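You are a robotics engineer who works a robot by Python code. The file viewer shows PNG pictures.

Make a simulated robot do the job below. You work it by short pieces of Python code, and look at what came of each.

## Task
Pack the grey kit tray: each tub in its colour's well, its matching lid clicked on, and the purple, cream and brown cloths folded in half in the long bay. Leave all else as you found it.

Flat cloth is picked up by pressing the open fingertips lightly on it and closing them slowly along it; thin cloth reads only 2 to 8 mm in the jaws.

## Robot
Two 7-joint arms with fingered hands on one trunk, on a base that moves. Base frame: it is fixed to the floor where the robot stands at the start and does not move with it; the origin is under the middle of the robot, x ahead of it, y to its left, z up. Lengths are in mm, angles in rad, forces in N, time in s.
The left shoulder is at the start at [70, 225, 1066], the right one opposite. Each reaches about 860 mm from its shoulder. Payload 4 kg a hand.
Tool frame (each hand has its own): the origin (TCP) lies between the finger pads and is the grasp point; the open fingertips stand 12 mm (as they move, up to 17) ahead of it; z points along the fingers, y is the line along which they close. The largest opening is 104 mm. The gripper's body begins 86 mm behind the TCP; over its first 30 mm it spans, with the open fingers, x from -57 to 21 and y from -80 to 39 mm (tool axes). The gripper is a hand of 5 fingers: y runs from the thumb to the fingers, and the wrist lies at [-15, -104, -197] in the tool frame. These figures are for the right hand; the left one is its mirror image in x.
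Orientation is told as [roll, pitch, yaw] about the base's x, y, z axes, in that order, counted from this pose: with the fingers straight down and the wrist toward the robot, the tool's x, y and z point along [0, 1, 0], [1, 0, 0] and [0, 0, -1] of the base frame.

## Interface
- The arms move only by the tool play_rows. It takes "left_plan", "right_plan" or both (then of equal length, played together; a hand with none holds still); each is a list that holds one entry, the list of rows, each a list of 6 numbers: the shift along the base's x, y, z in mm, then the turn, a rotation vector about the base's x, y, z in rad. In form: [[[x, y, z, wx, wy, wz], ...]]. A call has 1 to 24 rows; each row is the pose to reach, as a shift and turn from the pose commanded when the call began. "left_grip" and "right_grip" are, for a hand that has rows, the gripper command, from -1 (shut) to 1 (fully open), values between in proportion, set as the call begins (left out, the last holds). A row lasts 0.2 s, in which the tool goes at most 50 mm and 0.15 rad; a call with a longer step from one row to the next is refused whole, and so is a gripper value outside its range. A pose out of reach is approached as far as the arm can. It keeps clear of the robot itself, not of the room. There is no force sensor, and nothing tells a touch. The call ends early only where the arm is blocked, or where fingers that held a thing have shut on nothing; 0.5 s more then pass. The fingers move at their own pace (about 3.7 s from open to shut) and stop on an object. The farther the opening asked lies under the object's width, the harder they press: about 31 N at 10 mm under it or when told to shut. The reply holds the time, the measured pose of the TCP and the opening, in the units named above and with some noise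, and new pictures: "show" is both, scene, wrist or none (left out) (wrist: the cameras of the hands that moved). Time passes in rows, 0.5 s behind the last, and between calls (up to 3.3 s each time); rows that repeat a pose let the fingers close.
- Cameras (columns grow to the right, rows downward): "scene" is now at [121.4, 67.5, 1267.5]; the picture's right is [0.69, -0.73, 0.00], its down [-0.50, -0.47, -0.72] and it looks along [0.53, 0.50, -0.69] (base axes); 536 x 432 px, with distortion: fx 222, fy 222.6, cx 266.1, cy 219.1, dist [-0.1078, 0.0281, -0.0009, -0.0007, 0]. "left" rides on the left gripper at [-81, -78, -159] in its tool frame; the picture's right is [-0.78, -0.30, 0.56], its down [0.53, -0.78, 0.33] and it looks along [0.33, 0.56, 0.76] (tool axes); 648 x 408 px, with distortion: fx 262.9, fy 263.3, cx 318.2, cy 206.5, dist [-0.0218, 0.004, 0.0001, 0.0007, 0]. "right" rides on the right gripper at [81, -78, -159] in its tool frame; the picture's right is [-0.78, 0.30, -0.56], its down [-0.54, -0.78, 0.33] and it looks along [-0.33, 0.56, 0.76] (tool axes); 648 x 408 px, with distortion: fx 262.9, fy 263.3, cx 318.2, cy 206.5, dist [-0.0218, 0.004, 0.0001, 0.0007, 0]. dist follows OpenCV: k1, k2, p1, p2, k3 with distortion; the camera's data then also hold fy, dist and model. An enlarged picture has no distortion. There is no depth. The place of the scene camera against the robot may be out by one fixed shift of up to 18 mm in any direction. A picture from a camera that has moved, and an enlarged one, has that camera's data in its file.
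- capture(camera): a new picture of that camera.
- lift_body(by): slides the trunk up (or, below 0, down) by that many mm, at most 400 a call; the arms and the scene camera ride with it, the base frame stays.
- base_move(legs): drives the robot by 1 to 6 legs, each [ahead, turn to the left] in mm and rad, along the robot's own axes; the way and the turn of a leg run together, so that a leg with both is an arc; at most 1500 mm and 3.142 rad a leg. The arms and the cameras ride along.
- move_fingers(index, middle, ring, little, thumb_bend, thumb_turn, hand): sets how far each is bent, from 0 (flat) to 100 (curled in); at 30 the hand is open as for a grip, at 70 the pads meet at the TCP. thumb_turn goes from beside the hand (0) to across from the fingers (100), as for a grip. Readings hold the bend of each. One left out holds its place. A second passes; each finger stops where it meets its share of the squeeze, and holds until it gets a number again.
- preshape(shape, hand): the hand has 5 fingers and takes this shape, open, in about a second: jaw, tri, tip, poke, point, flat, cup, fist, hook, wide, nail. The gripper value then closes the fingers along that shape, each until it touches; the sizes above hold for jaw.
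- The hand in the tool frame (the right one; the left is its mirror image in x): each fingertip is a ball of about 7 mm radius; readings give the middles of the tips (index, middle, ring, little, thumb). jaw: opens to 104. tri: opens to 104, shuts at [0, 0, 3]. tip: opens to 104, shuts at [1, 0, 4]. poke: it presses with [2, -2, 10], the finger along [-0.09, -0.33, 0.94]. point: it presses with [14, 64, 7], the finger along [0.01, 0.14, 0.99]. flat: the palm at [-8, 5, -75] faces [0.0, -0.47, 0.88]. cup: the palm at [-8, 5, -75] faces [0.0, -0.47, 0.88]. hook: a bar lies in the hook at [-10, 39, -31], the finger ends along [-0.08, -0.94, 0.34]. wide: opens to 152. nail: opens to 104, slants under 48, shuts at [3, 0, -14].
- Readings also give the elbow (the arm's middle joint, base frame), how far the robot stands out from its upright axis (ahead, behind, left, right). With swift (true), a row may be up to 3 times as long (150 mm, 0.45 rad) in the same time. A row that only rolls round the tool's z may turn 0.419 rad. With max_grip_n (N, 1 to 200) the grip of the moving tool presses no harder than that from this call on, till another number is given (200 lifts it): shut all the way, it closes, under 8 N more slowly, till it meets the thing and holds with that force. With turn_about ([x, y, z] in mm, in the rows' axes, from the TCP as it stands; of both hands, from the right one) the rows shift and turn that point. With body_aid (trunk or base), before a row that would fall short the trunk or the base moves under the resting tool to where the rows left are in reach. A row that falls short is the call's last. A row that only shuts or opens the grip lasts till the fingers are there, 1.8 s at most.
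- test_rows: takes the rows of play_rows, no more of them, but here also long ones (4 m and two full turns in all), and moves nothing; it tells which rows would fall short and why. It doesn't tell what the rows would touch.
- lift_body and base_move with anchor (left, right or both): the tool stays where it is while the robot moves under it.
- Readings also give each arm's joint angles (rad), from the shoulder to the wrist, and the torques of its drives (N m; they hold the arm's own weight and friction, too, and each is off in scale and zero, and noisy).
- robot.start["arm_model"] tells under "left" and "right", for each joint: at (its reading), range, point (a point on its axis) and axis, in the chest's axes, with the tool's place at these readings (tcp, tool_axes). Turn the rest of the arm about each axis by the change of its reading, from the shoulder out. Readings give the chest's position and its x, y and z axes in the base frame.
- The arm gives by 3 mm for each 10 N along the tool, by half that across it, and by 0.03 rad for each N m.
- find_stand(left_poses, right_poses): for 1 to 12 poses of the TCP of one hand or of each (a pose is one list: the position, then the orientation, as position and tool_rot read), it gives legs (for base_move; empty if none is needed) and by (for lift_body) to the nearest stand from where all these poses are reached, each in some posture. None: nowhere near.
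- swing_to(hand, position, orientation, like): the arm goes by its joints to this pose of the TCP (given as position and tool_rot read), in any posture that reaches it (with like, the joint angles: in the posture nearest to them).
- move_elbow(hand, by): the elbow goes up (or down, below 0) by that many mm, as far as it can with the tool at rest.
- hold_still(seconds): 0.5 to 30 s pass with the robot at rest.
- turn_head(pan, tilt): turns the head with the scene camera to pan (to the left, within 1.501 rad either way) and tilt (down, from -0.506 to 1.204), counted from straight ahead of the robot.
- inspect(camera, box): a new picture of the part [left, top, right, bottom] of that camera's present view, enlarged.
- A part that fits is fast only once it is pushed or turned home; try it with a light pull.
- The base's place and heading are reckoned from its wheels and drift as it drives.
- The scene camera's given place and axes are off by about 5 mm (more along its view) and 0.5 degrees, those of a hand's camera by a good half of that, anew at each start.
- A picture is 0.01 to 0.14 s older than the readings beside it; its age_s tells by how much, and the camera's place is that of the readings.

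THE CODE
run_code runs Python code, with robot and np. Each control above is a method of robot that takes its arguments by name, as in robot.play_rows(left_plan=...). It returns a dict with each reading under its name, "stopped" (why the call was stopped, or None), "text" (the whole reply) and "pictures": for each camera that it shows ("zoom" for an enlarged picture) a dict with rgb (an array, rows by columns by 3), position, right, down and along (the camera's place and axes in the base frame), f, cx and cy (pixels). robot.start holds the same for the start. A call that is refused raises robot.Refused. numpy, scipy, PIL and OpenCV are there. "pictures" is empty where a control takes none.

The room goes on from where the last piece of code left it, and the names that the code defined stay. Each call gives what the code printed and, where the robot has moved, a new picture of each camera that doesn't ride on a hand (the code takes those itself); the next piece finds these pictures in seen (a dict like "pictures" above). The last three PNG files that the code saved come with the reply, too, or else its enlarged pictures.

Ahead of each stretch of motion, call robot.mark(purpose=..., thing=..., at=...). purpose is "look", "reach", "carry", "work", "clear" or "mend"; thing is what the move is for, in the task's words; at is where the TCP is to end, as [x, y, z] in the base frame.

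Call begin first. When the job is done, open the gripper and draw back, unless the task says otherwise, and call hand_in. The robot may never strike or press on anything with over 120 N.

Request:
begin()

```text
The code runs in /workdir/runs/start0.
time_s: 0.0
left_position: [190.4, 587.6, 935.0]
left_tool_rot: [0.005, 0.002, -0.004]
left_gripper_width: 103.6
left_shape: jaw
left_bend: [30.0, 30.0, 30.0, 30.0, 30.0, 97.0]
left_fingertips: [[-6.3, 58.1, 2.9], [10.6, 58.8, 4.2], [28.1, 59.8, 0.0], [42.4, 56.9, -19.6], [0.2, -59.9, 1.5]]
left_joint angles: [-0.859, 0.771, 1.698, 1.988, 1.595, -1.749, -0.389]
left_joint torques: [-4.59, 6.43, 6.83, 1.3, 0.17, 0.56, -0.01]
left_elbow: [-100.0, 469.0, 923.0]
right_position: [610.7, 8.9, 1023.6]
right_tool_rot: [0.0, 0.002, -0.002]
right_gripper_width: 103.6
right_shape: jaw
right_bend: [30.0, 30.0, 30.0, 30.0, 30.0, 97.0]
right_fingertips: [[5.8, 58.7, 3.2], [-11.4, 60.0, 3.9], [-27.8, 59.1, -0.2], [-42.4, 57.0, -19.0], [-0.6, -58.6, 1.4]]
right_joint angles: [1.794, 0.232, -1.403, 1.419, -1.984, 1.569, -1.99]
right_joint torques: [20.97, -0.73, 8.84, 1.07, -0.73, -0.24, -0.2]
right_elbow: [387.0, -282.0, 1142.0]
trunk travel left (down, up): [-561.0, 379.0]
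robot x, y, heading: [3.5, 0.7, 0.001]
stands out: [690.0, 270.0, 650.0, 350.0]
chest position: [0.1, 0.2, 1066.4]
chest axes: [[1.0, 0.0, -0.0001], [0.0, 1.0, -0.0002], [0.0001, 0.0002, 1.0]]
head pan, tilt: [0.756, 0.761]
at 0 s; pictures: scene
```

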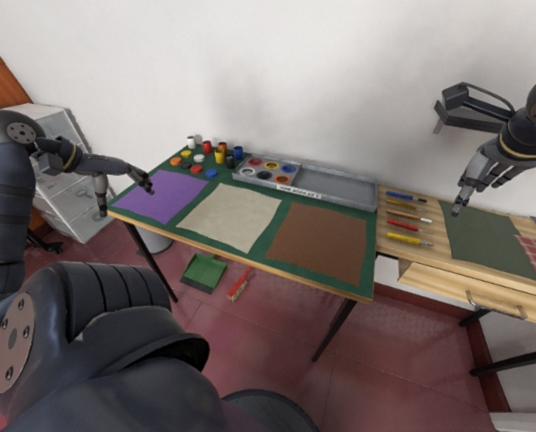

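```python
print(robot.start.keys())
print({k:v for k,v in robot.start.items() if k not in ('pictures','text')})
p=robot.start['pictures']['scene']
print({k:v for k,v in p.items() if k!='rgb'})
r=robot.inspect(camera='scene',box=[150,120,310,220])
print(r['text'])
r=robot.inspect(camera='scene',box=[90,120,400,320])
```

```text
dict_keys(['stopped', 'text', 'time_s', 'left_position', 'left_tool_rot', 'left_gripper_width', 'left_shape', 'left_bend', 'left_fingertips', 'left_joint angles', 'left_joint torques', 'left_elbow', 'right_position', 'right_tool_rot', 'right_gripper_width', 'right_shape', 'right_bend', 'right_fingertips', 'right_joint angles', 'right_joint torques', 'right_elbow', 'trunk travel left (down, up)', 'robot x, y, heading', 'stands out', 'chest position', 'chest axes', 'head pan, tilt', 'pictures', 'arm_model'])
{'stopped': None, 'time_s': 0.0, 'left_position': [190.4, 587.6, 935.0], 'left_tool_rot': [0.005, 0.002, -0.004], 'left_gripper_width': 103.6, 'left_shape': 'jaw', 'left_bend': [30.0, 30.0, 30.0, 30.0, 30.0, 97.0], 'left_fingertips': [[-6.3, 58.1, 2.9], [10.6, 58.8, 4.2], [28.1, 59.8, 0.0], [42.4, 56.9, -19.6], [0.2, -59.9, 1.5]], 'left_joint angles': [-0.859, 0.771, 1.698, 1.988, 1.595, -1.749, -0.389], 'left_joint torques': [-4.59, 6.43, 6.83, 1.3, 0.17, 0.56, -0.01], 'left_elbow': [-100.0, 469.0, 923.0], 'right_position': [610.7, 8.9, 1023.6], 'right_tool_rot': [0.0, 0.002, -0.002], 'right_gripper_width': 103.6, 'right_shape': 'jaw', 'right_bend': [30.0, 30.0, 30.0, 30.0, 30.0, 97.0], 'right_fingertips': [[5.8, 58.7, 3.2], [-11.4, 60.0, 3.9], [-27.8, 59.1, -0.2], [-42.4, 57.0, -19.0], [-0.6, -58.6, 1.4]], 'right_joint angles': [1.794, 0.232, -1.403, 1.419, -1.984, 1.569, -1.99], 'right_joint torques': [20.97, -0.73, 8.84, 1.07, -0.73, -0.24,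 -0.2], 'right_elbow': [387.0, -282.0, 1142.0], 'trunk travel left (down, up)': [-561.0, 379.0], 'robot x, y, heading': [3.5, 0.7, 0.001], 'stands out': [690.0, 270.0, 650.0, 350.0], 'chest position': [0.1, 0.2, 1066.4], 'chest axes': [[1.0, 0.0, -0.0001], [0.0, 1.0, -0.0002], [0.0001, 0.0002, 1.0]], 'head pan, tilt': [0.756, 0.761], 'arm_model': {'left': {'at': [-0.85835, 0.77074, 1.69821, 1.98863, 1.59453, -1.74934, -0.38921], 'range': [[-1.15192, 2.96706], [-0.40143, 2.56563], [-2.56563, 2.56563], [0.03491, 2.51327], [-2.86234, 2.86234], [-2.00713, 2.00713], [-3.00197, 3.00197]], 'point': [[69.9, 154.8, 0.1], [69.9, 224.8, 0.1], [16.1, 293.8, -46.3], [-100.5, 468.9, -143.7], [-45.1, 523.9, -79.2], [86.1, 601.4, 66.5], [119.1, 601.5, 22.5]], 'axis': [[0.0, -1.0, -0.0002], [0.6538, 0.0002, -0.7567], [0.5429, -0.6967, 0.4689], [0.7154, 0.0913, -0.6927], [-0.6223, -0.3675, -0.6911], [0.3006, -0.9274, 0.2225], [-0.6007, -0.0029, 0.7994]], 'slides': [False, False, False, False, False, False, False], 'tcp': [190.2, 587.2, -131.0], 'tool_axes': [[0.0029, 1.0, 0.0058], [1.0, -0.0029, -0.0014], [-0.0013, 0.0058, -1.0]]}, 'right': {'at': [1.79437, 0.23265, -1.4029, 1.41825, -1.98514, 1.56957, -1.98933], 'range': [[-1.15192, 2.96706], [-0.40143, 2.56563], [-2.56563, 2.56563], [0.03491, 2.51327], [-2.86234, 2.86234], [-2.00713, 2.00713], [-3.00197, 3.00197]], 'point': [[69.9, -155.2, 0.0], [69.9, -225.2, 0.0], [163.8, -248.0, 21.4], [386.7, -282.1, 75.5], [437.3, -199.0, 103.4], [506.1, -6.5, 154.8], [539.2, -6.5, 110.8]], 'axis': [[0.0, -1.0, -0.0002], [0.2219, 0.0002, -0.9751], [0.9488, -0.2305, 0.2159], [-0.2563, -0.1629, 0.9528], [0.3266, 0.9131, 0.2439], [-0.7296, 0.4076, -0.5491], [0.6013, -0.0002, -0.799]], 'slides': [False, False, False, False, False, False, False], 'tcp':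 [610.4, 8.5, -42.5], 'tool_axes': [[0.0012, 1.0, 0.0006], [1.0, -0.0012, -0.0007], [-0.0007, 0.0006, -1.0]]}}}
{'position': array([ 121.4,   67.5, 1267.5]), 'right': array([ 6.859e-01, -7.277e-01,  1.000e-04]), 'down': array([-0.5021, -0.4733, -0.7238]), 'along': array([ 0.5267,  0.4964, -0.69  ]), 'f': 222.0, 'cx': 266.1, 'cy': 219.1, 'fy': 222.6, 'dist': array([-0.1078,  0.0281, -0.0009, -0.0007,  0.    ]), 'model': 'radial', 'age_s': 0.031}
3.21 times; it has an f, cx and cy of its own
at 0 s; pictures: 002_zoom.png, 003_zoom.png
```

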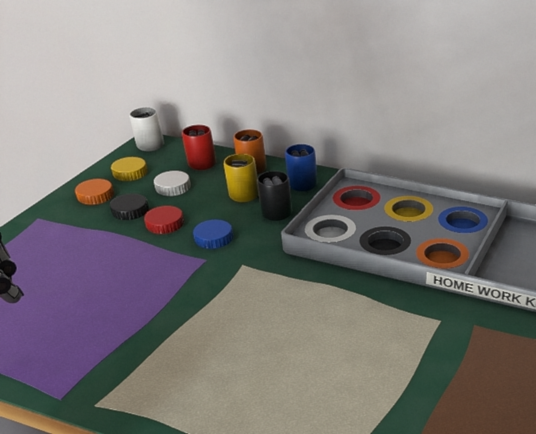

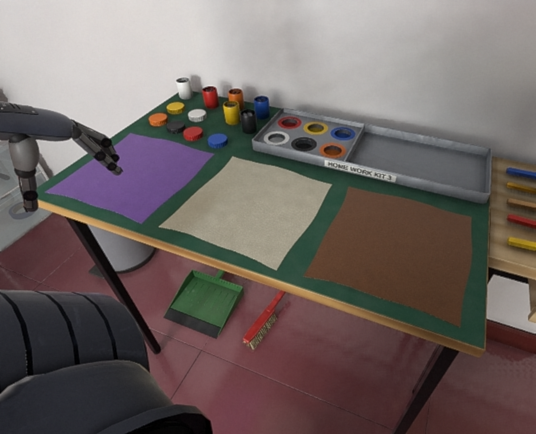

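```python
import cv2, os
from PIL import Image
from scipy.spatial.transform import Rotation as Rot
np.set_printoptions(precision=3,suppress=True,linewidth=160)
def cam(name):
    r=robot.capture(camera=name); return r['pictures'][name]
def save(p,name,scale=1):
    im=p['rgb'] if isinstance(p,dict) else p
    if scale!=1: im=cv2.resize(im,None,fx=scale,fy=scale,interpolation=cv2.INTER_CUBIC)
    Image.fromarray(im).save(name)
L0=cam('left'); R0=cam('right'); S0=cam('scene')
save(L0,'L0.png',1.5); save(R0,'R0.png',1.5); save(S0,'S0.png',2)
for p in (L0,R0): print({k:v for k,v in p.items() if k!='rgb'})
print(os.getcwd())
```

```text
{'position': array([ 113. ,  505.3, 1094.1]), 'right': array([-0.3  , -0.772, -0.56 ]), 'down': array([-0.775,  0.539, -0.329]), 'along': array([ 0.556,  0.336, -0.76 ]), 'f': 262.9, 'cx': 318.2, 'cy': 206.5, 'fy': 263.3, 'dist': array([-0.022,  0.004,  0.   ,  0.001,  0.   ]), 'model': 'radial', 'age_s': 0.052}
{'position': array([ 532.8,   90.5, 1183.5]), 'right': array([ 0.295, -0.776,  0.557]), 'down': array([-0.778, -0.533, -0.332]), 'along': array([ 0.554, -0.335, -0.762]), 'f': 262.9, 'cx': 318.2, 'cy': 206.5, 'fy': 263.3, 'dist': array([-0.022,  0.004,  0.   ,  0.001,  0.   ]), 'model': 'radial', 'age_s': 0.047}
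/workdir/runs/start0
at 0 s; pictures: L0.png, R0.png, S0.png
```

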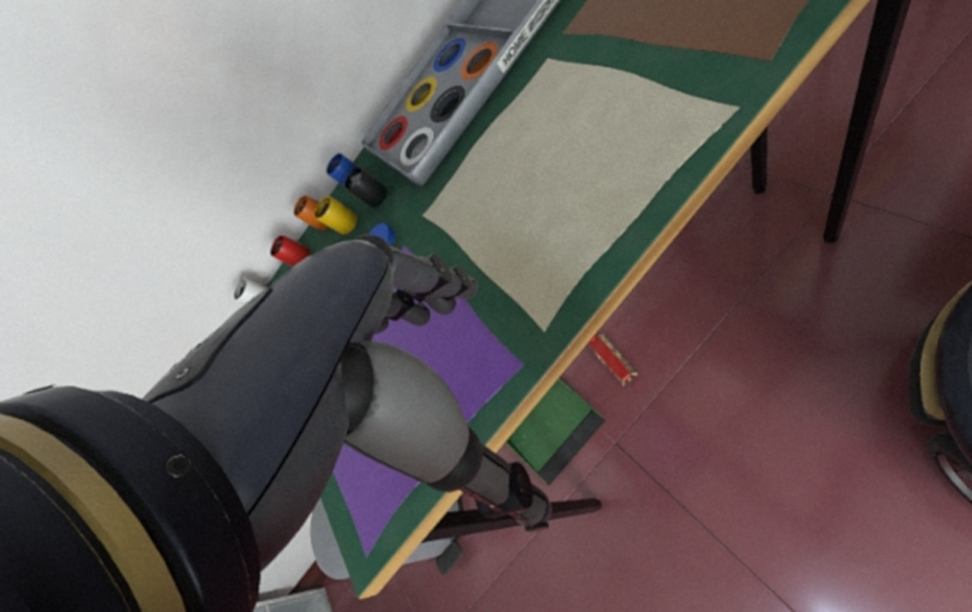

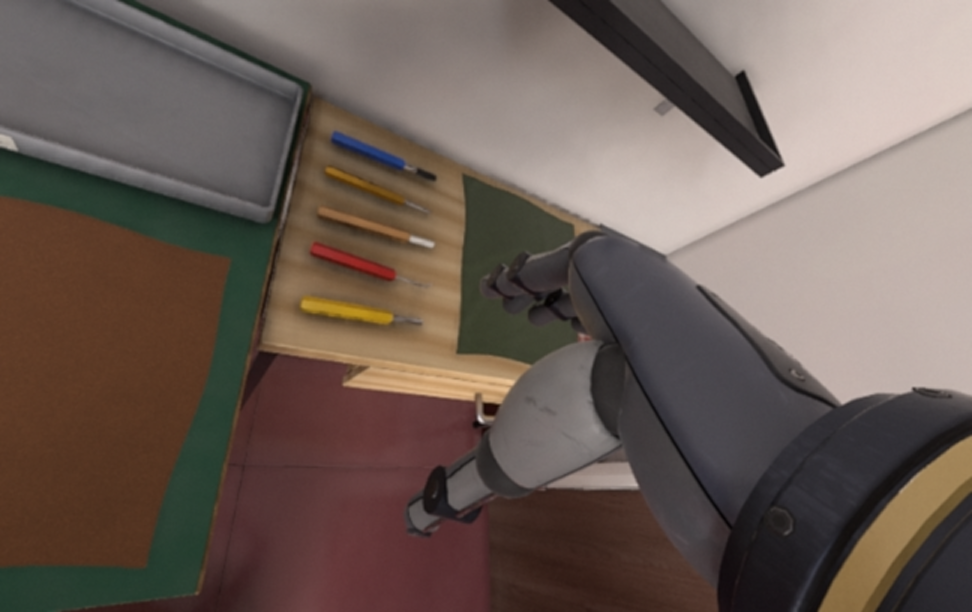

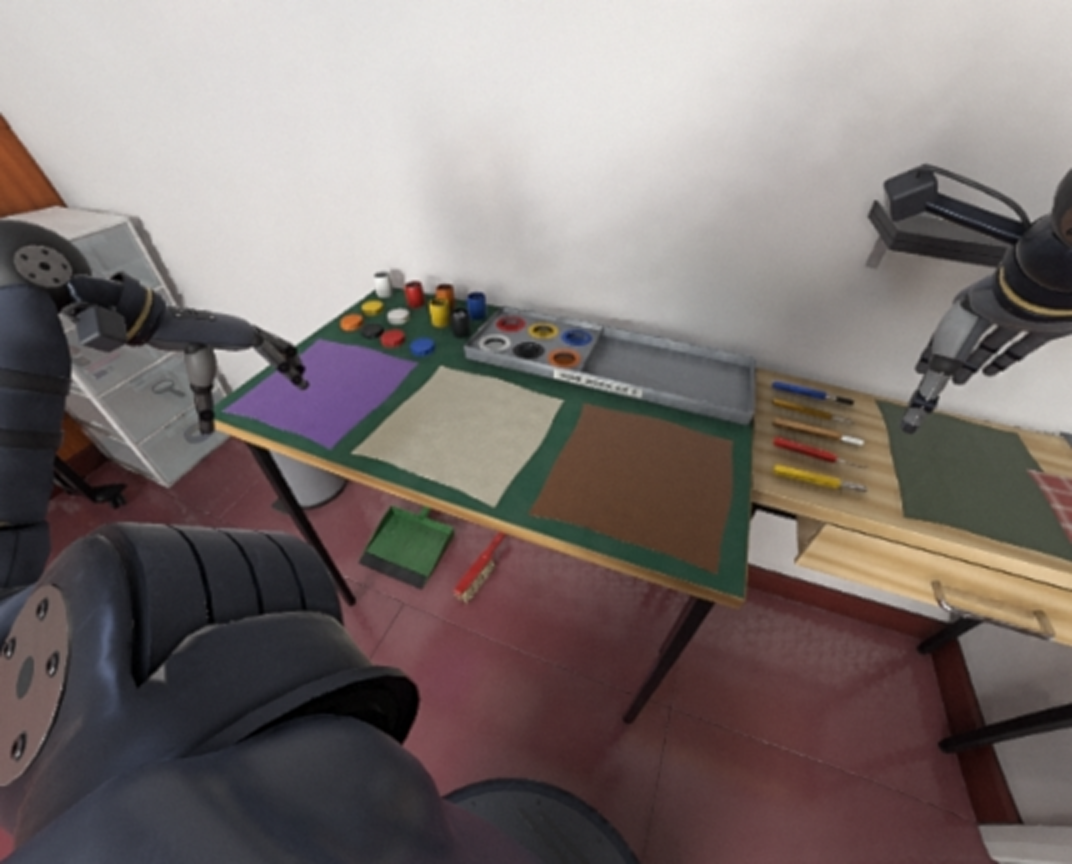

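```python
def KD(p):
    K=np.array([[p['f'],0,p['cx']],[0,p.get('fy',p['f']),p['cy']],[0,0,1.]])
    d=np.array(p['dist'],float) if p.get('dist') is not None else np.zeros(5)
    return K,d
def RM(p):
    M=np.array([p['right'],p['down'],p['along']],float)
    u,s,vt=np.linalg.svd(M); return u@vt
def ray(p,uv):
    K,d=KD(p)
    n=cv2.undistortPointsIter(np.array([[uv]],float),K,d,None,None,(cv2.TERM_CRITERIA_COUNT|cv2.TERM_CRITERIA_EPS,100,1e-9))[0,0]
    v=RM(p).T@np.array([n[0],n[1],1.]); return np.array(p['position'],float),v/np.linalg.norm(v)
def onz(p,uv,z):
    o,v=ray(p,uv); return o+v*(z-o[2])/v[2]
def proj(p,X):
    K,d=KD(p); X=np.atleast_2d(np.array(X,float))
    Xc=(X-np.array(p['position']))@RM(p).T
    uv,_=cv2.projectPoints(Xc,np.zeros(3),np.zeros(3),K,d); return uv[:,0,:]
def tri(obs):
    A=np.zeros((3,3));b=np.zeros(3);rs=[]
    for p,uv in obs:
        o,v=ray(p,uv);M=np.eye(3)-np.outer(v,v);A+=M;b+=M@o;rs.append((o,M))
    X=np.linalg.solve(A,b); return X,[round(float(np.linalg.norm(M@(X-o))),1) for o,M in rs]
def sc(uv,s): return ((uv[0]+.5)/s-.5,(uv[1]+.5)/s-.5)
pairs={'cream FL':((441,365),(424,216)),'cream FR':((564,400),(548,59)),'cream NR':((495,507),(740,107)),'cream NL':((352,452),(544,331)),'purple NR':((332,448),(524,366)),'purple NL':((223,411),(366,556)),'brown FL':((584,404),(564,33)),'brown NL':((532,515),(772,59)),'red well':((510,323),(393,132)),'orange well':((565,357),(480,60))}
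for k,(a,b) in pairs.items(): print(k,*tri([(S0,sc(a,2)),(L0,sc(b,1.5))]))
for k,(a,b) in {'brown FR':((733,441),(229,260)),'brown NR':((718,573),(147,567)),'table NR':((745,598),(196,594))}.items(): print(k,*tri([(S0,sc(a,2)),(R0,sc(b,1.5))]))
```

```text
cream FL [502.477 661.481 797.36 ] [4.4, 4.4]
cream FR [589.49  435.783 788.102] [3.8, 3.8]
cream NR [354.489 357.731 787.496] [1.0, 1.0]
cream NL [271.585 585.365 796.428] [0.3, 0.3]
purple NR [253.443 614.907 797.143] [0.8, 0.8]
purple NL [163.145 809.952 818.449] [2.4, 2.4]
brown FL [604.386 403.842 789.41 ] [3.0, 3.0]
brown NL [380.403 313.888 783.316] [1.9, 1.9]
red well [679.33  656.864 813.313] [4.9, 4.9]
orange well [667.125 500.174 807.116] [5.4, 5.4]
brown FR [705.963 176.135 784.693] [1.2, 1.2]
brown NR [473.551  85.242 783.478] [1.4, 1.4]
table NR [466.734  45.421 781.022] [0.7, 0.7]
at 0 s; pictures: none, as the robot has not moved
```

```python
def ortho(p,z,c,ang,wx,wy,res=1.0):
    # picture up = direction ang ; right = to the right of it ; c = centre
    f=np.array([np.cos(ang),np.sin(ang)]); rt=np.array([np.sin(ang),-np.cos(ang)])
    W=int(wx/res);H=int(wy/res)
    u,v=np.meshgrid((np.arange(W)-W/2)*res,(H/2-np.arange(H))*res)
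    X=np.stack([c[0]+u*rt[0]+v*f[0],c[1]+u*rt[1]+v*f[1],np.full(u.shape,float(z))],-1).reshape(-1,3)
    Xc=(X-np.array(p['position']))@RM(p).T
    K,d=KD(p); x=Xc[:,0]/Xc[:,2]; y=Xc[:,1]/Xc[:,2]; r2=x*x+y*y
    k=1+d[0]*r2+d[1]*r2*r2+d[4]*r2**3
    xd=x*k+2*d[2]*x*y+d[3]*(r2+2*x*x); yd=y*k+d[2]*(r2+2*y*y)+2*d[3]*x*y
    mx=(K[0,0]*xd+K[0,2]); my=(K[1,1]*yd+K[1,2]); mx[Xc[:,2]<=1]=-1
    return cv2.remap(p['rgb'],mx.reshape(H,W).astype(np.float32),my.reshape(H,W).astype(np.float32),cv2.INTER_CUBIC)
def zoom(camn,box):
    return robot.inspect(camera=camn,box=[int(b) for b in box])['pictures']['zoom']
Z=zoom('scene',[90,110,400,330])
save(ortho(Z,785,(500,520),0.37,1100,700,1.0),'o.png')
Z1=zoom('scene',[160,125,250,195]); save(Z1,'z1.png',2)
Z2=zoom('scene',[225,135,315,205]); save(Z2,'z2.png',2)
```

```text
at 0 s; pictures: o.png, z1.png, z2.png
```

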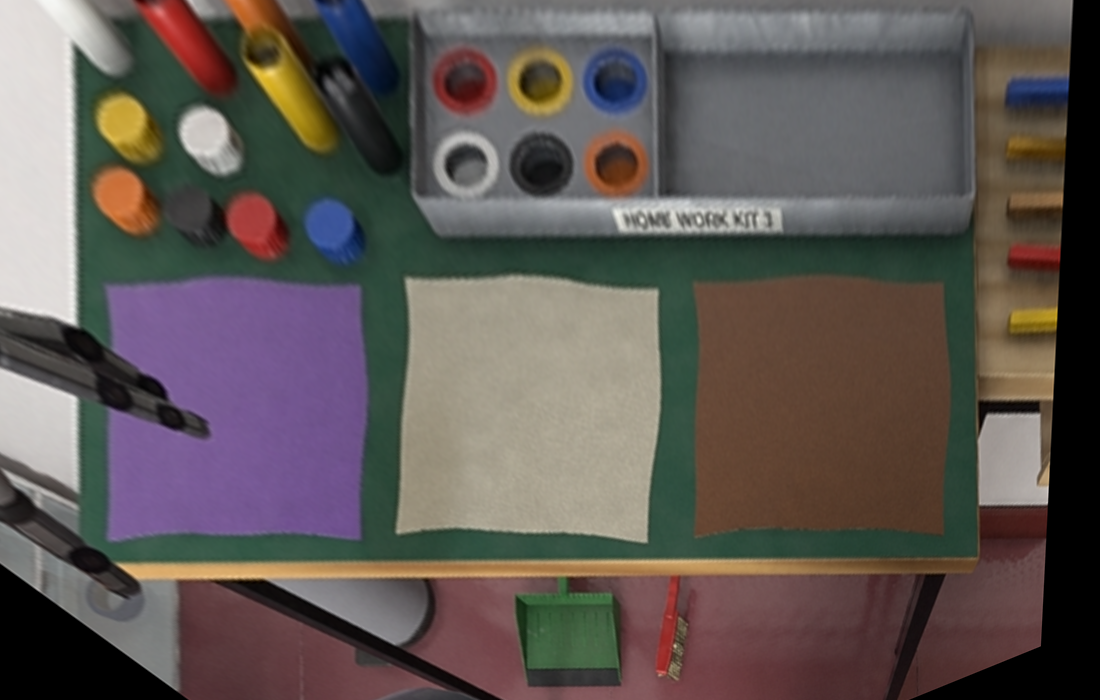

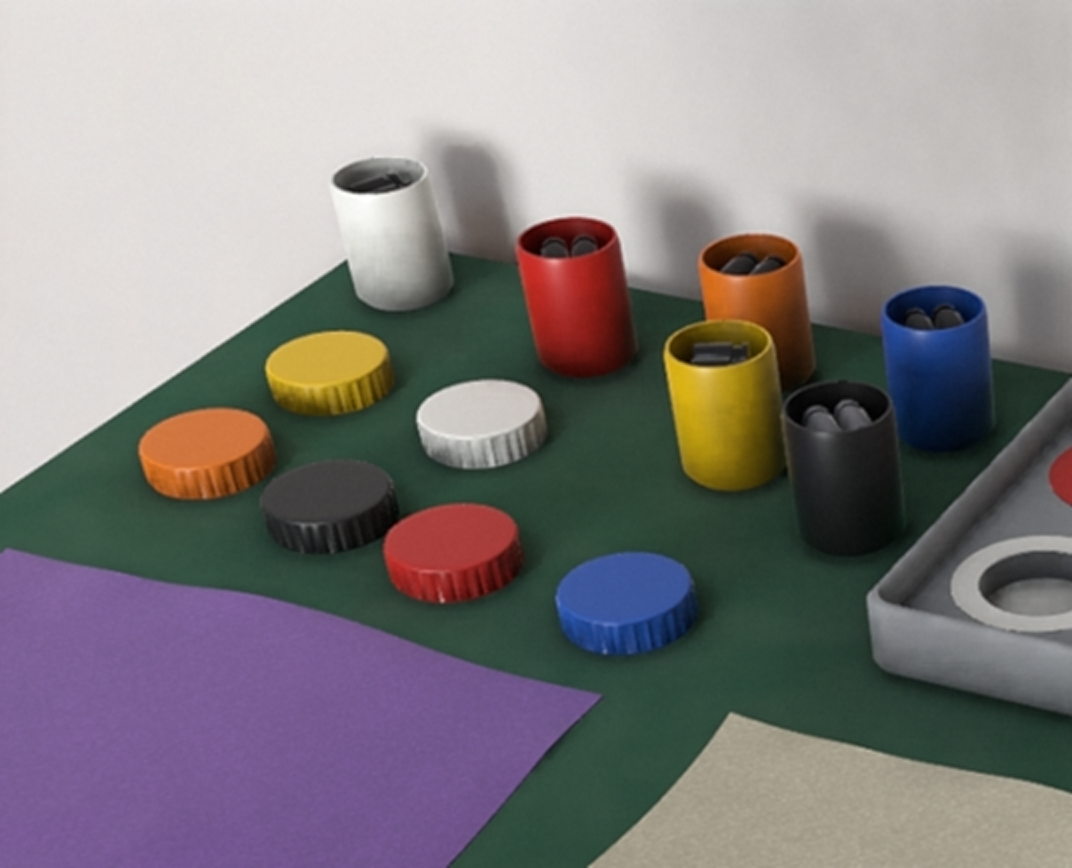

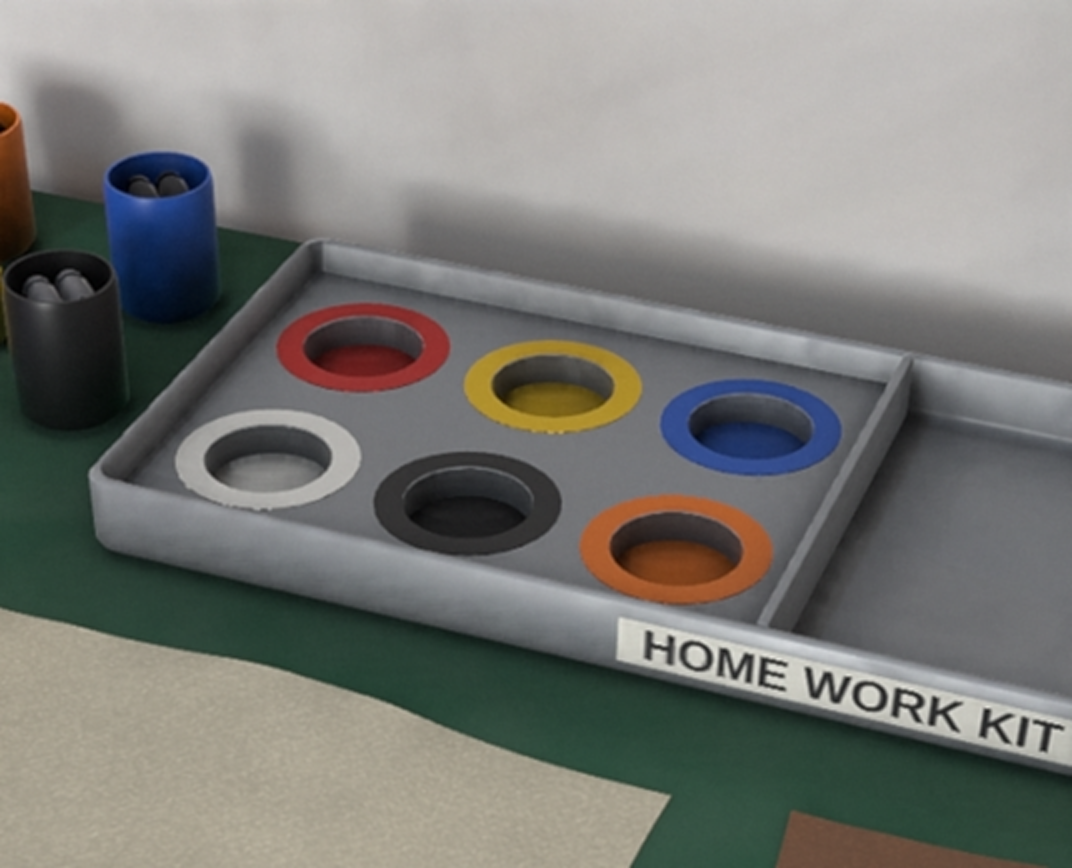

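```python
A0=0.37
def fl(X,a=A0): 
    X=np.array(X,float); return np.array([X[0]*np.cos(a)+X[1]*np.sin(a),-X[0]*np.sin(a)+X[1]*np.cos(a)]+list(X[2:]))
for k,uv in {'dustpan NL':(360,562),'dustpan NR':(422,588),'brush':(462,603),'leg NL':(352,604),'leg NR':(628,722),'bin':(310,507)}.items():
    X=onz(S0,sc(uv,2),0); print(k,X,fl(X))
for k,uv in {'dustpan NL':(548,483),'dustpan NR':(605,420),'brush':(630,383),'leg NL':(598,505),'leg NR':(830,240)}.items():
    X=onz(L0,sc(uv,1.5),0); print(k,X,fl(X))
for z in (100,200,300):
    print(z,[np.linalg.norm(onz(S0,sc(uv,2),z)[:2]).round() for uv in [(450,797),(520,779),(600,812),(635,858)]],[np.linalg.norm(onz(L0,sc(uv,1.5),z)[:2]).round() for uv in [(912,380),(930,330),(965,290)]])
# table edges
def o2w(px,py,c=(500,520),ang=0.37,W=1100,H=700,res=1.):
    f=np.array([np.cos(ang),np.sin(ang)]); rt=np.array([np.sin(ang),-np.cos(ang)])
    return np.array(c)+(px-W/2)*res*rt+(H/2-py)*res*f
for k,uv in {'NL':(82,565),'NR':(978,558),'FL':(76,20),'tray NL':(436,236),'tray NR':(968,233)}.items(): print(k,fl(o2w(*uv)))
Zb=zoom('left',[540,130,648,400]); save(Zb,'zb.png',1.5)
Zc=zoom('scene',[180,330,360,432]); save(Zc,'zc.png',1.5)
```

```text
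dustpan NL [278.283 990.08    0.   ] [617.479 822.448   0.   ]
dustpan NR [365.848 769.654   0.   ] [619.409 585.273   0.   ]
brush [420.354 642.426   0.   ] [624.219 446.944   0.   ]
leg NL [181.306 880.067   0.   ] [487.282 754.947   0.   ]
leg NR [494.569  84.039   0.   ] [ 491.49  -100.492    0.   ]
bin [ 268.377 1323.277    0.   ] [ 728.733 1136.678    0.   ]
dustpan NL [287.998 978.286   0.   ] [622.271 807.939   0.   ]
dustpan NR [368.936 755.29    0.   ] [617.094 570.764   0.   ]
brush [424.477 649.013   0.   ] [630.444 451.595   0.   ]
leg NL [191.175 871.333   0.   ] [493.326 743.236   0.   ]
leg NR [496.287  88.092   0.   ] [494.558 -97.334   0.   ]
100 [np.float64(285.0), np.float64(282.0), np.float64(283.0), np.float64(279.0)] [np.float64(266.0), np.float64(262.0), np.float64(266.0)]
200 [np.float64(270.0), np.float64(270.0), np.float64(269.0), np.float64(264.0)] [np.float64(287.0), np.float64(274.0), np.float64(264.0)]
300 [np.float64(254.0), np.float64(257.0), np.float64(256.0), np.float64(249.0)] [np.float64(310.0), np.float64(290.0), np.float64(271.0)]
NL [439.204 772.003]
NR [ 446.204 -123.997]
FL [984.204 778.003]
tray NL [768.204 418.003]
tray NR [ 771.204 -113.997]
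at 0 s; pictures: zb.png, zc.png
```

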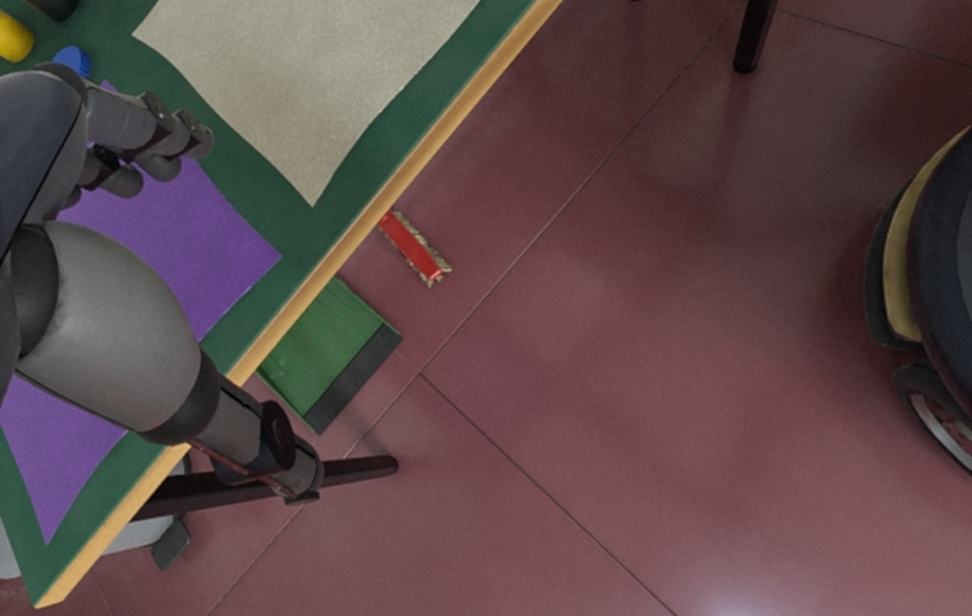

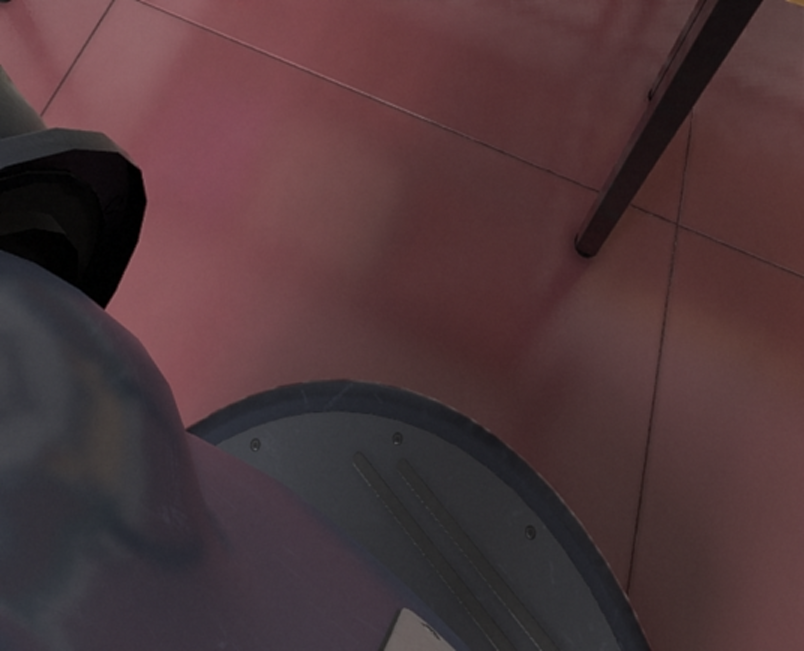

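```python
AM=robot.start['arm_model']
def fk(side,q,allp=False):
    m=AM[side]; R=np.eye(3); t=np.zeros(3); pts=[];axs=[]
    for i in range(7):
        a=np.array(m['axis'][i]);a=a/np.linalg.norm(a);p=np.array(m['point'][i])
        pts.append(R@p+t);axs.append(R@a)
        Ri=Rot.from_rotvec(a*(q[i]-m['at'][i])).as_matrix()
        t=R@(p-Ri@p)+t; R=R@Ri
    T=R@np.array(m['tcp'])+t; Rt=R@np.array(m['tool_axes']).T
    return (T,Rt,np.array(pts),np.array(axs)) if allp else (T,Rt)
R00=np.array([[0,1,0],[1,0,0],[0,0,-1.]]).T
def rpy2R(r): return Rot.from_euler('xyz',r).as_matrix()@R00
def R2rpy(R): return Rot.from_matrix(R@R00.T).as_euler('xyz')
for s in ('left','right'):
    T,Rt,P,Ax=fk(s,np.zeros(7),True); print(s,T,'\n',Rt,'\n',P,'\n',Ax)
tops={'white':(381,175),'red':(567,238),'orange':(751,256),'yellow':(720,343),'black':(838,406),'blue':(933,308)}
bots={'white':(404,309),'red':(587,376),'yellow':(735,490),'black':(852,554),'blue':(947,450)}
for k,uv in bots.items(): print(k,'bottom front',fl(onz(Z1,sc(uv,2),785)))
for k,uv in tops.items(): print(k,'top',fl(onz(Z1,sc(uv,2),785+58)))
lids={'yellow':(328,358),'orange':(205,438),'white':(480,408),'black':(328,491),'red':(453,536),'blue':(625,586)}
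for k,uv in lids.items(): print(k,'lid',fl(onz(Z1,sc(uv,2),785+15)))
wells={'red':(363,347),'yellow':(553,385),'blue':(751,426),'white':(268,459),'black':(467,503),'orange':(677,549)}
for k,uv in wells.items(): print(k,'well',fl(onz(Z2,sc(uv,2),785+20)))
o,v=ray(S0,sc((875,262),2)); of,vf=fl(o),fl(v); print('shelf',of+vf*(995-of[0])/vf[0])
```

```text
left [  34.597  209.892 -860.39 ] 
 [[-0.     0.799 -0.602]
 [ 1.     0.     0.   ]
 [ 0.    -0.602 -0.799]] 
 [[  69.9    154.8      0.1  ]
 [  69.911  224.8      0.105]
 [  69.874  224.812  -98.933]
 [  89.838  224.804 -329.895]
 [  69.852  224.844 -429.167]
 [  69.898  224.889 -639.995]
 [  69.842  224.859 -694.995]] 
 [[ 0. -1. -0.]
 [ 1.  0.  0.]
 [-0. -0.  1.]
 [-0. -1. -0.]
 [-0. -0.  1.]
 [-0. -1. -0.]
 [-0. -0.  1.]]
right [  34.644 -209.958 -860.37 ] 
 [[ 0.     0.799 -0.602]
 [ 1.     0.     0.   ]
 [ 0.    -0.602 -0.799]] 
 [[  69.9   -155.2      0.   ]
 [  69.914 -225.2     -0.017]
 [  69.967 -225.157  -98.987]
 [  89.974 -225.043 -330.014]
 [  69.959 -225.081 -429.23 ]
 [  69.961 -225.038 -640.018]
 [  69.955 -225.026 -695.078]] 
 [[ 0. -1. -0.]
 [-1.  0. -0.]
 [ 0.  0. -1.]
 [-0. -1. -0.]
 [ 0.  0. -1.]
 [-0. -1. -0.]
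 [-0.  0. -1.]]
white bottom front [932.697 727.992 785.   ]
red bottom front [910.979 623.869 785.   ]
yellow bottom front [854.607 521.949 785.   ]
black bottom front [830.684 458.855 785.   ]
blue bottom front [911.892 461.795 785.   ]
white top [932.78  722.996 843.   ]
red top [911.229 620.683 843.   ]
orange top [924.245 546.616 843.   ]
yellow top [857.637 520.499 843.   ]
black top [832.128 457.929 843.   ]
blue top [911.489 461.919 843.   ]
yellow lid [861.214 708.15  800.   ]
orange lid [790.76  711.093 800.   ]
white lid [849.423 628.747 800.   ]
black lid [775.717 643.691 800.   ]
red lid [766.393 582.768 800.   ]
blue lid [760.883 507.891 800.   ]
red well [888.639 372.27  805.   ]
yellow well [889.53  300.505 805.   ]
blue well [889.558 228.522 805.   ]
white well [808.941 371.273 805.   ]
black well [809.122 299.543 805.   ]
orange well [809.537 227.339 805.   ]
shelf [ 995.    -245.585 1007.928]
at 0 s; pictures: none, as the robot has not moved
```

```python
from scipy.optimize import least_squares
def ik(side,T,Rt,q0,wq=0.02,elz=None):
    lo=np.array(AM[side]['range'])[:,0]+0.03; hi=np.array(AM[side]['range'])[:,1]-0.03
    q0=np.clip(q0,lo+1e-3,hi-1e-3)
    def res(q):
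        t,r,P,_=fk(side,q,True)
        e=[(t-T)/10,Rot.from_matrix(r@Rt.T).as_rotvec()*30,wq*(q-q0)]
        if elz is not None: e.append([(P[3][2]-elz)/1000])
        return np.concatenate(e)
    s=least_squares(res,q0,bounds=(lo,hi),max_nfev=60)
    t,r,P,_=fk(side,s.x,True)
    return s.x,np.linalg.norm(t-T),np.linalg.norm(Rot.from_matrix(r@Rt.T).as_rotvec()),P
qL=np.array(robot.start['left_joint angles']); qR=np.array(robot.start['right_joint angles'])
def chk(side,f,l,z,rpy,bf,bl,cz,q0=None):
    T=np.array([f-bf,l-bl,z-cz]); Rt=rpy2R(rpy)
    q,e,er,P=ik(side,T,Rt,(np.array([0.6,0.6,1.0,1.4,1.8,-1.3,0.5]) if side=='left' else np.array([0.6,0.6,-1.0,1.4,-1.8,1.3,-0.5])) if q0 is None else q0)
    return q.round(2),round(e,1),round(er,3),(P[3]+[bf,bl,cz]).round(), round(np.linalg.norm(P[5]-P[1]))
for bf,bl,cz in [(215,300,1130),(240,330,1130)]:
    print(bf,bl,cz)
    for n,a in {'white':('left',948,740,825,[0,0,0.4]),'white t':('left',948,740,825,[0,-.25,0.4]),'orange':('left',940,555,825,[0,0,0]),'bluewell':('left',895,228,830,[0,0,-0.4]),'purpleR':('right',595,520,790,[0,0,0]),'purpleL':('left',595,720,790,[0,0,0]),'brownL':('left',595,140,790,[0,0,0]),'brownR':('right',595,-70,790,[0,0,0]),'bayL':('left',920,150,800,[0,0,0]),'bayR':('right',920,-70,800,[0,0,0])}.items():
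        print(' ',n,*chk(*a,bf,bl,cz))
```

```text
215 300 1130
  white [ 0.97  0.45 -0.24  0.83  0.29 -1.15  0.29] 0.0 0.0 [543. 663. 976.] 602
  white t [ 0.74  0.43 -0.11  1.12  0.12 -1.    0.35] 0.0 0.0 [503. 659. 921.] 564
  orange [ 0.9   0.36 -0.47  1.12  0.45 -1.23  0.25] 0.0 0.0 [540. 631. 949.] 563
  bluewell [ 1.05 -0.07 -0.88  0.99  0.49 -1.18  0.39] 0.0 0.0 [576. 487. 978.] 583
  purpleR [ 1.21 -0.35 -1.76  1.49 -2.52  1.69 -1.27] 0.0 0.0 [ 568.  206. 1019.] 498
  purpleL [-0.33  0.52  0.55  2.2   0.75 -1.4  -0.07] 0.0 0.0 [210. 699. 859.] 327
  brownL [ 0.34 -0.29 -1.11  1.73 -0.41 -1.83  0.98] 0.0 0.0 [398. 413. 840.] 447
  brownR [ 0.53  1.67 -1.16  2.31 -2.67  0.69 -1.9 ] 0.0 0.0 [ 285. -255. 1146.] 297
  bayL [ 1.32 -0.37 -1.57  0.42  0.84 -0.96  1.03] 15.1 0.031 [ 576.  386. 1055.] 634
  bayR [ 1.33  0.81 -1.58  1.08 -1.89  0.72 -2.72] 0.0 0.0 [ 521. -149. 1072.] 570
240 330 1130
  white [ 0.86  0.5  -0.33  1.08  0.34 -1.26  0.43] 0.0 0.0 [543. 708. 953.] 569
  white t [ 0.64  0.42 -0.12  1.31  0.08 -1.1   0.42] 0.0 0.0 [507. 686. 900.] 532
  orange [ 0.82  0.33 -0.45  1.28  0.39 -1.32  0.32] 0.0 0.0 [552. 655. 928.] 537
  bluewell [ 0.93 -0.2  -0.69  1.05  0.24 -1.27  0.33] 0.0 0.0 [576. 478. 949.] 574
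  purpleR [ 1.19 -0.28 -1.77  1.66 -2.54  1.78 -1.21] 0.0 0.0 [ 598.  214. 1009.] 462
  purpleL [-0.4   0.45  0.55  2.32  0.7  -1.42 -0.05] 0.0 0.0 [212. 707. 854.] 292
  brownL [ 0.52 -0.3  -1.31  1.66 -0.21 -1.91  1.24] 0.0 0.0 [468. 439. 864.] 461
  brownR [ 0.73  1.78 -1.42  2.3  -2.7   0.56 -1.92] 0.0 0.0 [ 279. -222. 1169.] 298
  bayL [ 1.31 -0.37 -1.57  0.53  0.77 -1.02  1.13] 17.9 0.038 [ 600.  416. 1052.] 628
  bayR [ 1.31  0.91 -1.57  1.17 -1.88  0.71 -2.74] 0.0 0.0 [ 520. -144. 1074.] 556
at 0 s; pictures: none, as the robot has not moved
```

```python
robot.mark(purpose='look',thing='the way to the table',at=robot.start['left_position'])
r=robot.turn_head(pan=1.5,tilt=0.65)
S1=r['pictures']['scene']; 
im=cv2.resize(S1['rgb'],None,fx=2,fy=2,interpolation=cv2.INTER_CUBIC)
for z,col in ((0,(255,255,0)),(900,(0,255,255))):
    for X in [(-400,300,z),(-350,450,z),(-300,650,z),(-100,800,z)]:
        u=proj(S1,X)[0]*2
        if abs(u).max()<3000: cv2.circle(im,(int(u[0]),int(u[1])),4,col,-1)
save(im,'S1.png')
```

```text
at 2 s; pictures: scene, S1.png
```

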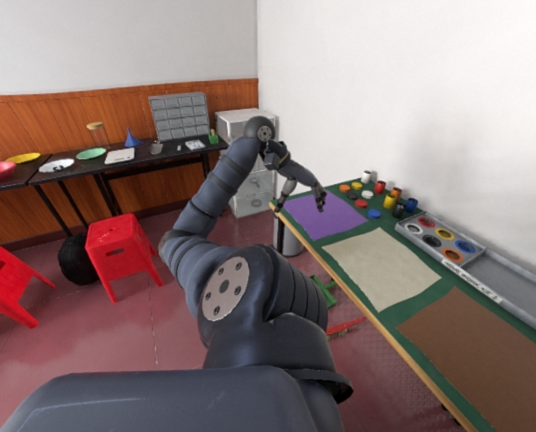

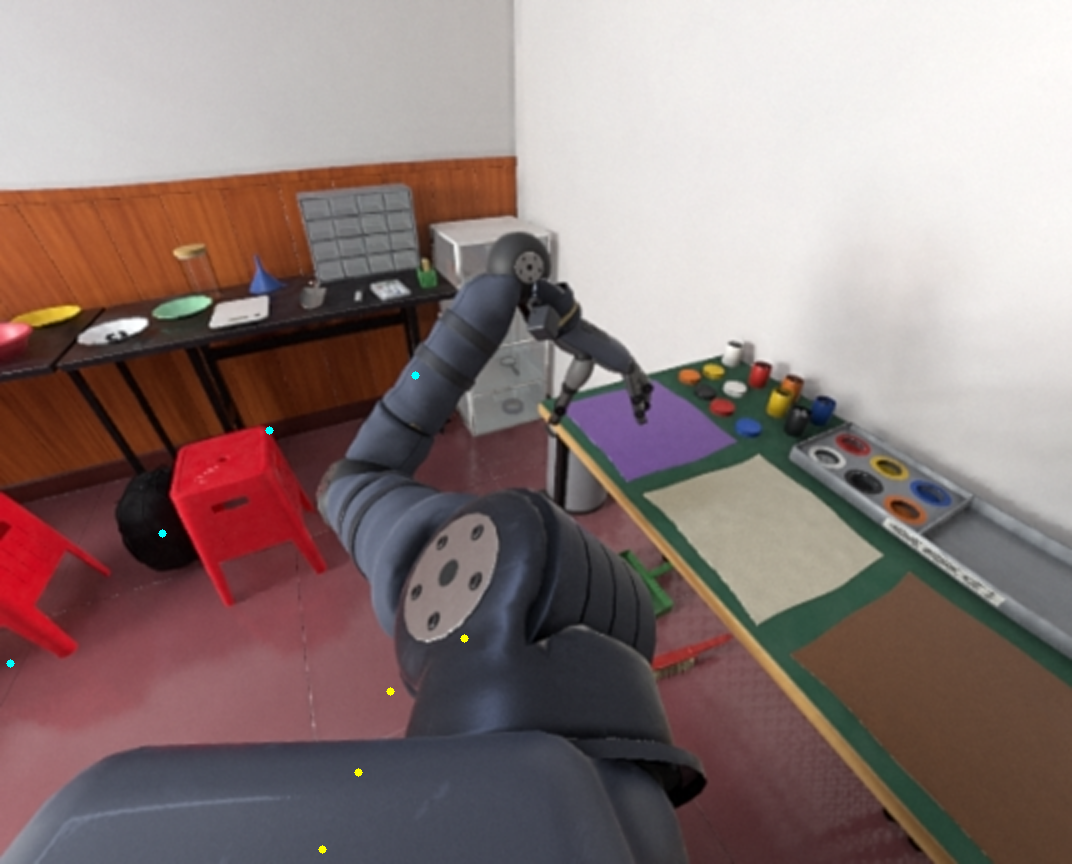

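```python
def show(r,keys=('stopped','time_s','left_position','left_tool_rot','left_gripper_width','left_elbow','left_joint angles','right_position','right_tool_rot','right_gripper_width','right_elbow','right_joint angles','robot x, y, heading','chest position')):
    for k in keys:
        if k in r: print(k,r[k])
robot.mark(purpose='reach',thing='the table with the kit tray',at=[72,954,1020])
r=robot.lift_body(by=85)
r=robot.base_move(legs=[[0,1.262],[354,0],[0,-0.887]])
show(r)
r=robot.turn_head(pan=0.12,tilt=0.9)
show(r); last=r
```

```text
stopped None
time_s 10.9
left_position [56.4, 961.1, 1019.5]
left_tool_rot [0.005, 0.002, 0.382]
left_gripper_width 103.6
left_elbow [-169.0, 742.0, 1008.0]
left_joint angles [-0.862, 0.771, 1.7, 1.988, 1.597, -1.747, -0.389]
right_position [663.3, 582.9, 1108.4]
right_tool_rot [0.0, 0.002, 0.384]
right_gripper_width 103.6
right_elbow [565.0, 229.0, 1227.0]
right_joint angles [1.796, 0.23, -1.403, 1.415, -1.984, 1.569, -1.991]
robot x, y, heading [102.8, 343.4, 0.388]
chest position [100.4, 345.1, 1150.7]
stopped None
time_s 12.9
left_position [56.3, 960.7, 1019.8]
left_tool_rot [0.005, 0.002, 0.382]
left_gripper_width 103.6
left_elbow [-169.0, 741.0, 1008.0]
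left_joint angles [-0.862, 0.771, 1.7, 1.988, 1.597, -1.747, -0.387]
right_position [663.6, 582.8, 1108.4]
right_tool_rot [0.0, 0.002, 0.384]
right_gripper_width 103.6
right_elbow [565.0, 229.0, 1227.0]
right_joint angles [1.796, 0.23, -1.403, 1.415, -1.984, 1.569, -1.991]
robot x, y, heading [102.8, 343.4, 0.388]
chest position [100.8, 344.7, 1150.7]
at 13 s; pictures: scene
```

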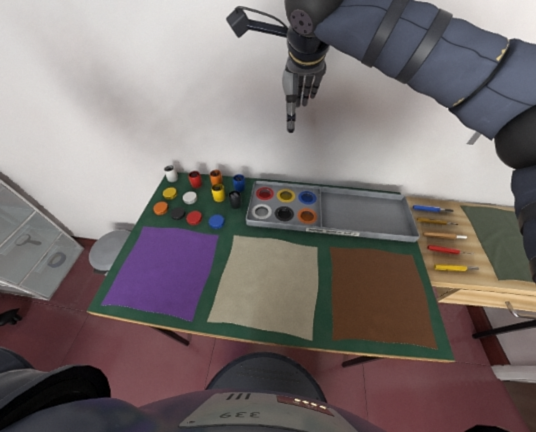

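```python
S2=cam('scene'); L2=cam('left'); R2=cam('right')
print({k:v for k,v in S2.items() if k!='rgb'})
save(L2,'L2.png',1.5); save(R2,'R2.png',1.5)
ZA=zoom('scene',[150,160,252,235]); save(ZA,'za.png',2)
ZB=zoom('scene',[240,168,330,240])
```

```text
{'position': array([ 224.9,  406.5, 1338.8]), 'right': array([ 0.484, -0.875,  0.   ]), 'down': array([-0.686, -0.379, -0.621]), 'along': array([ 0.544,  0.3  , -0.784]), 'f': 222.0, 'cx': 266.1, 'cy': 219.1, 'fy': 222.6, 'dist': array([-0.108,  0.028, -0.001, -0.001,  0.   ]), 'model': 'radial', 'age_s': 0.029}
at 13 s; pictures: L2.png, R2.png, za.png
```

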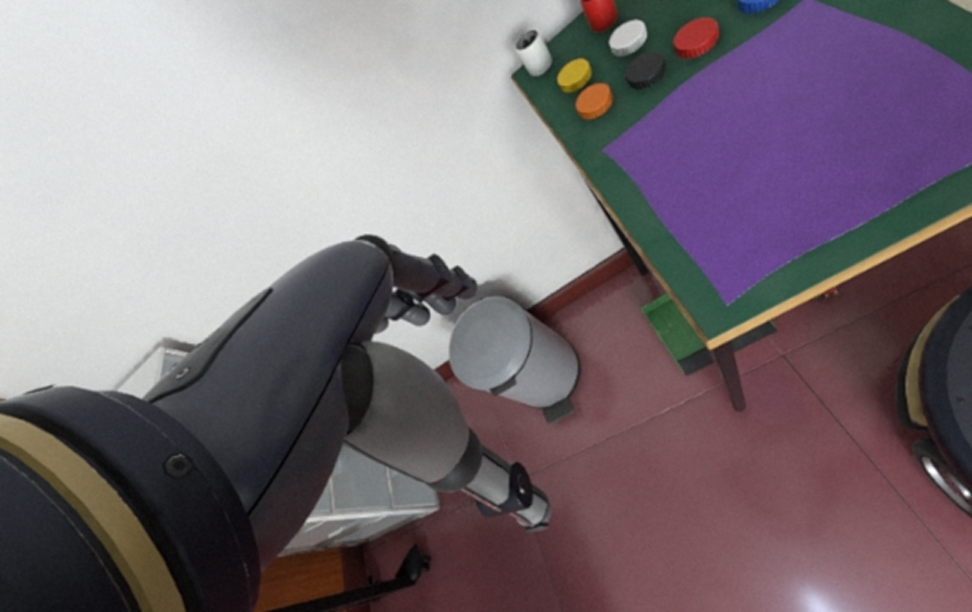

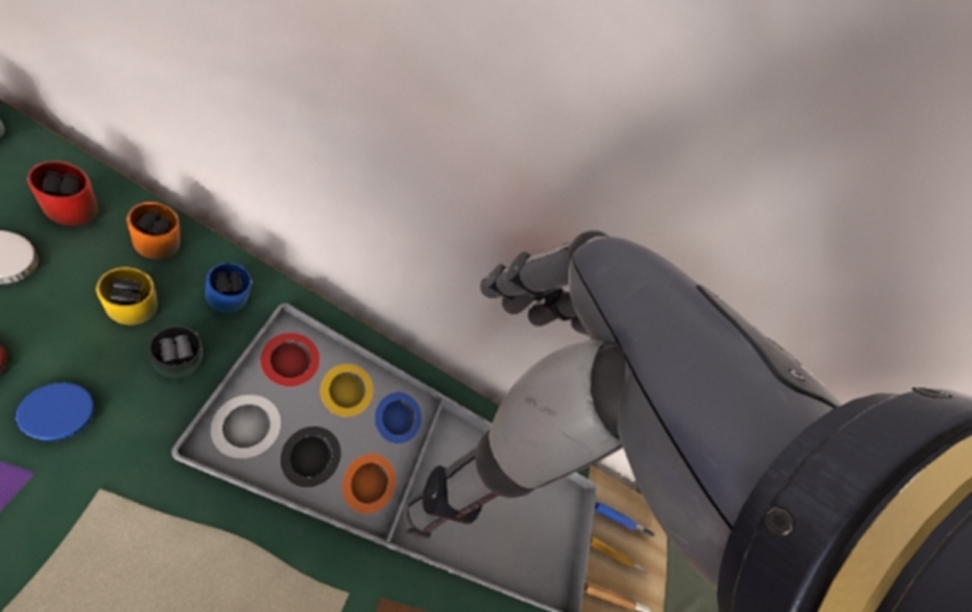

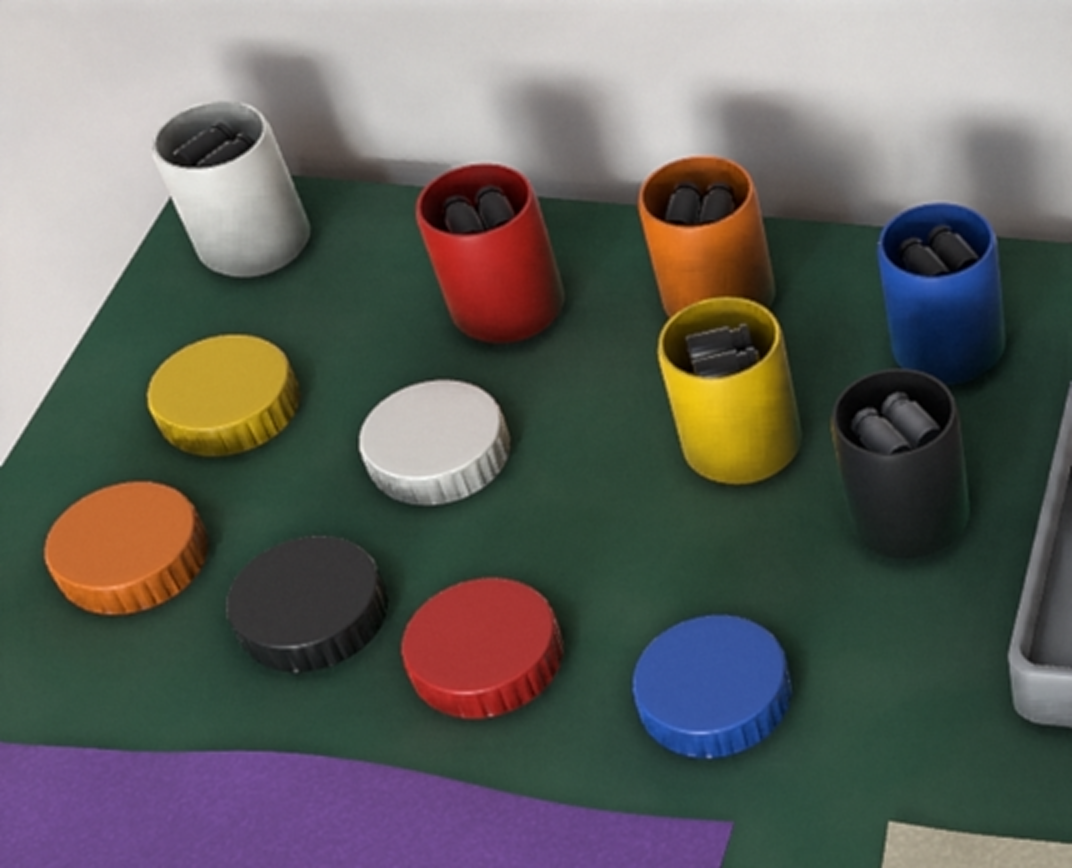

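```python
RW=zoom('right',[125,210,305,350]); save(RW,'rw.png',1.5)
RT=zoom('right',[0,95,200,305]); save(RT,'rt.png',1.5)
LL=zoom('left',[330,0,530,100]); save(ZB,'zb.png',2)
for p in (RW,RT,LL,ZA): print(p['rgb'].shape,{k:v for k,v in p.items() if k!='rgb'})
```

```text
(411, 648, 3) {'position': array([ 560.7,  629.2, 1268.2]), 'right': array([ 0.566, -0.608,  0.557]), 'down': array([-0.52 , -0.787, -0.332]), 'along': array([ 0.64 , -0.102, -0.762]), 'f': 758.9, 'cx': 626.8, 'cy': -10.1, 'age_s': 0.045}
(411, 648, 3) {'position': array([ 560.7,  629.2, 1268.2]), 'right': array([ 0.566, -0.608,  0.557]), 'down': array([-0.52 , -0.787, -0.332]), 'along': array([ 0.64 , -0.102, -0.762]), 'f': 500.7, 'cx': 649.4, 'cy': 218.0, 'age_s': 0.045}
(411, 648, 3) {'position': array([  15.3,  855. , 1178.9]), 'right': array([ 0.013, -0.828, -0.56 ]), 'down': array([-0.921,  0.208, -0.328]), 'along': array([ 0.388,  0.52 , -0.761]), 'f': 834.2, 'cx': -37.6, 'cy': 685.7, 'age_s': 0.05}
(434, 536, 3) {'position': array([ 224.9,  406.5, 1338.8]), 'right': array([ 0.484, -0.875,  0.   ]), 'down': array([-0.686, -0.379, -0.621]), 'along': array([ 0.544,  0.3  , -0.784]), 'f': 1121.8, 'cx': 607.1, 'cy': 329.6, 'age_s': 0.029}
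at 13 s; pictures: rw.png, rt.png, zb.png
```

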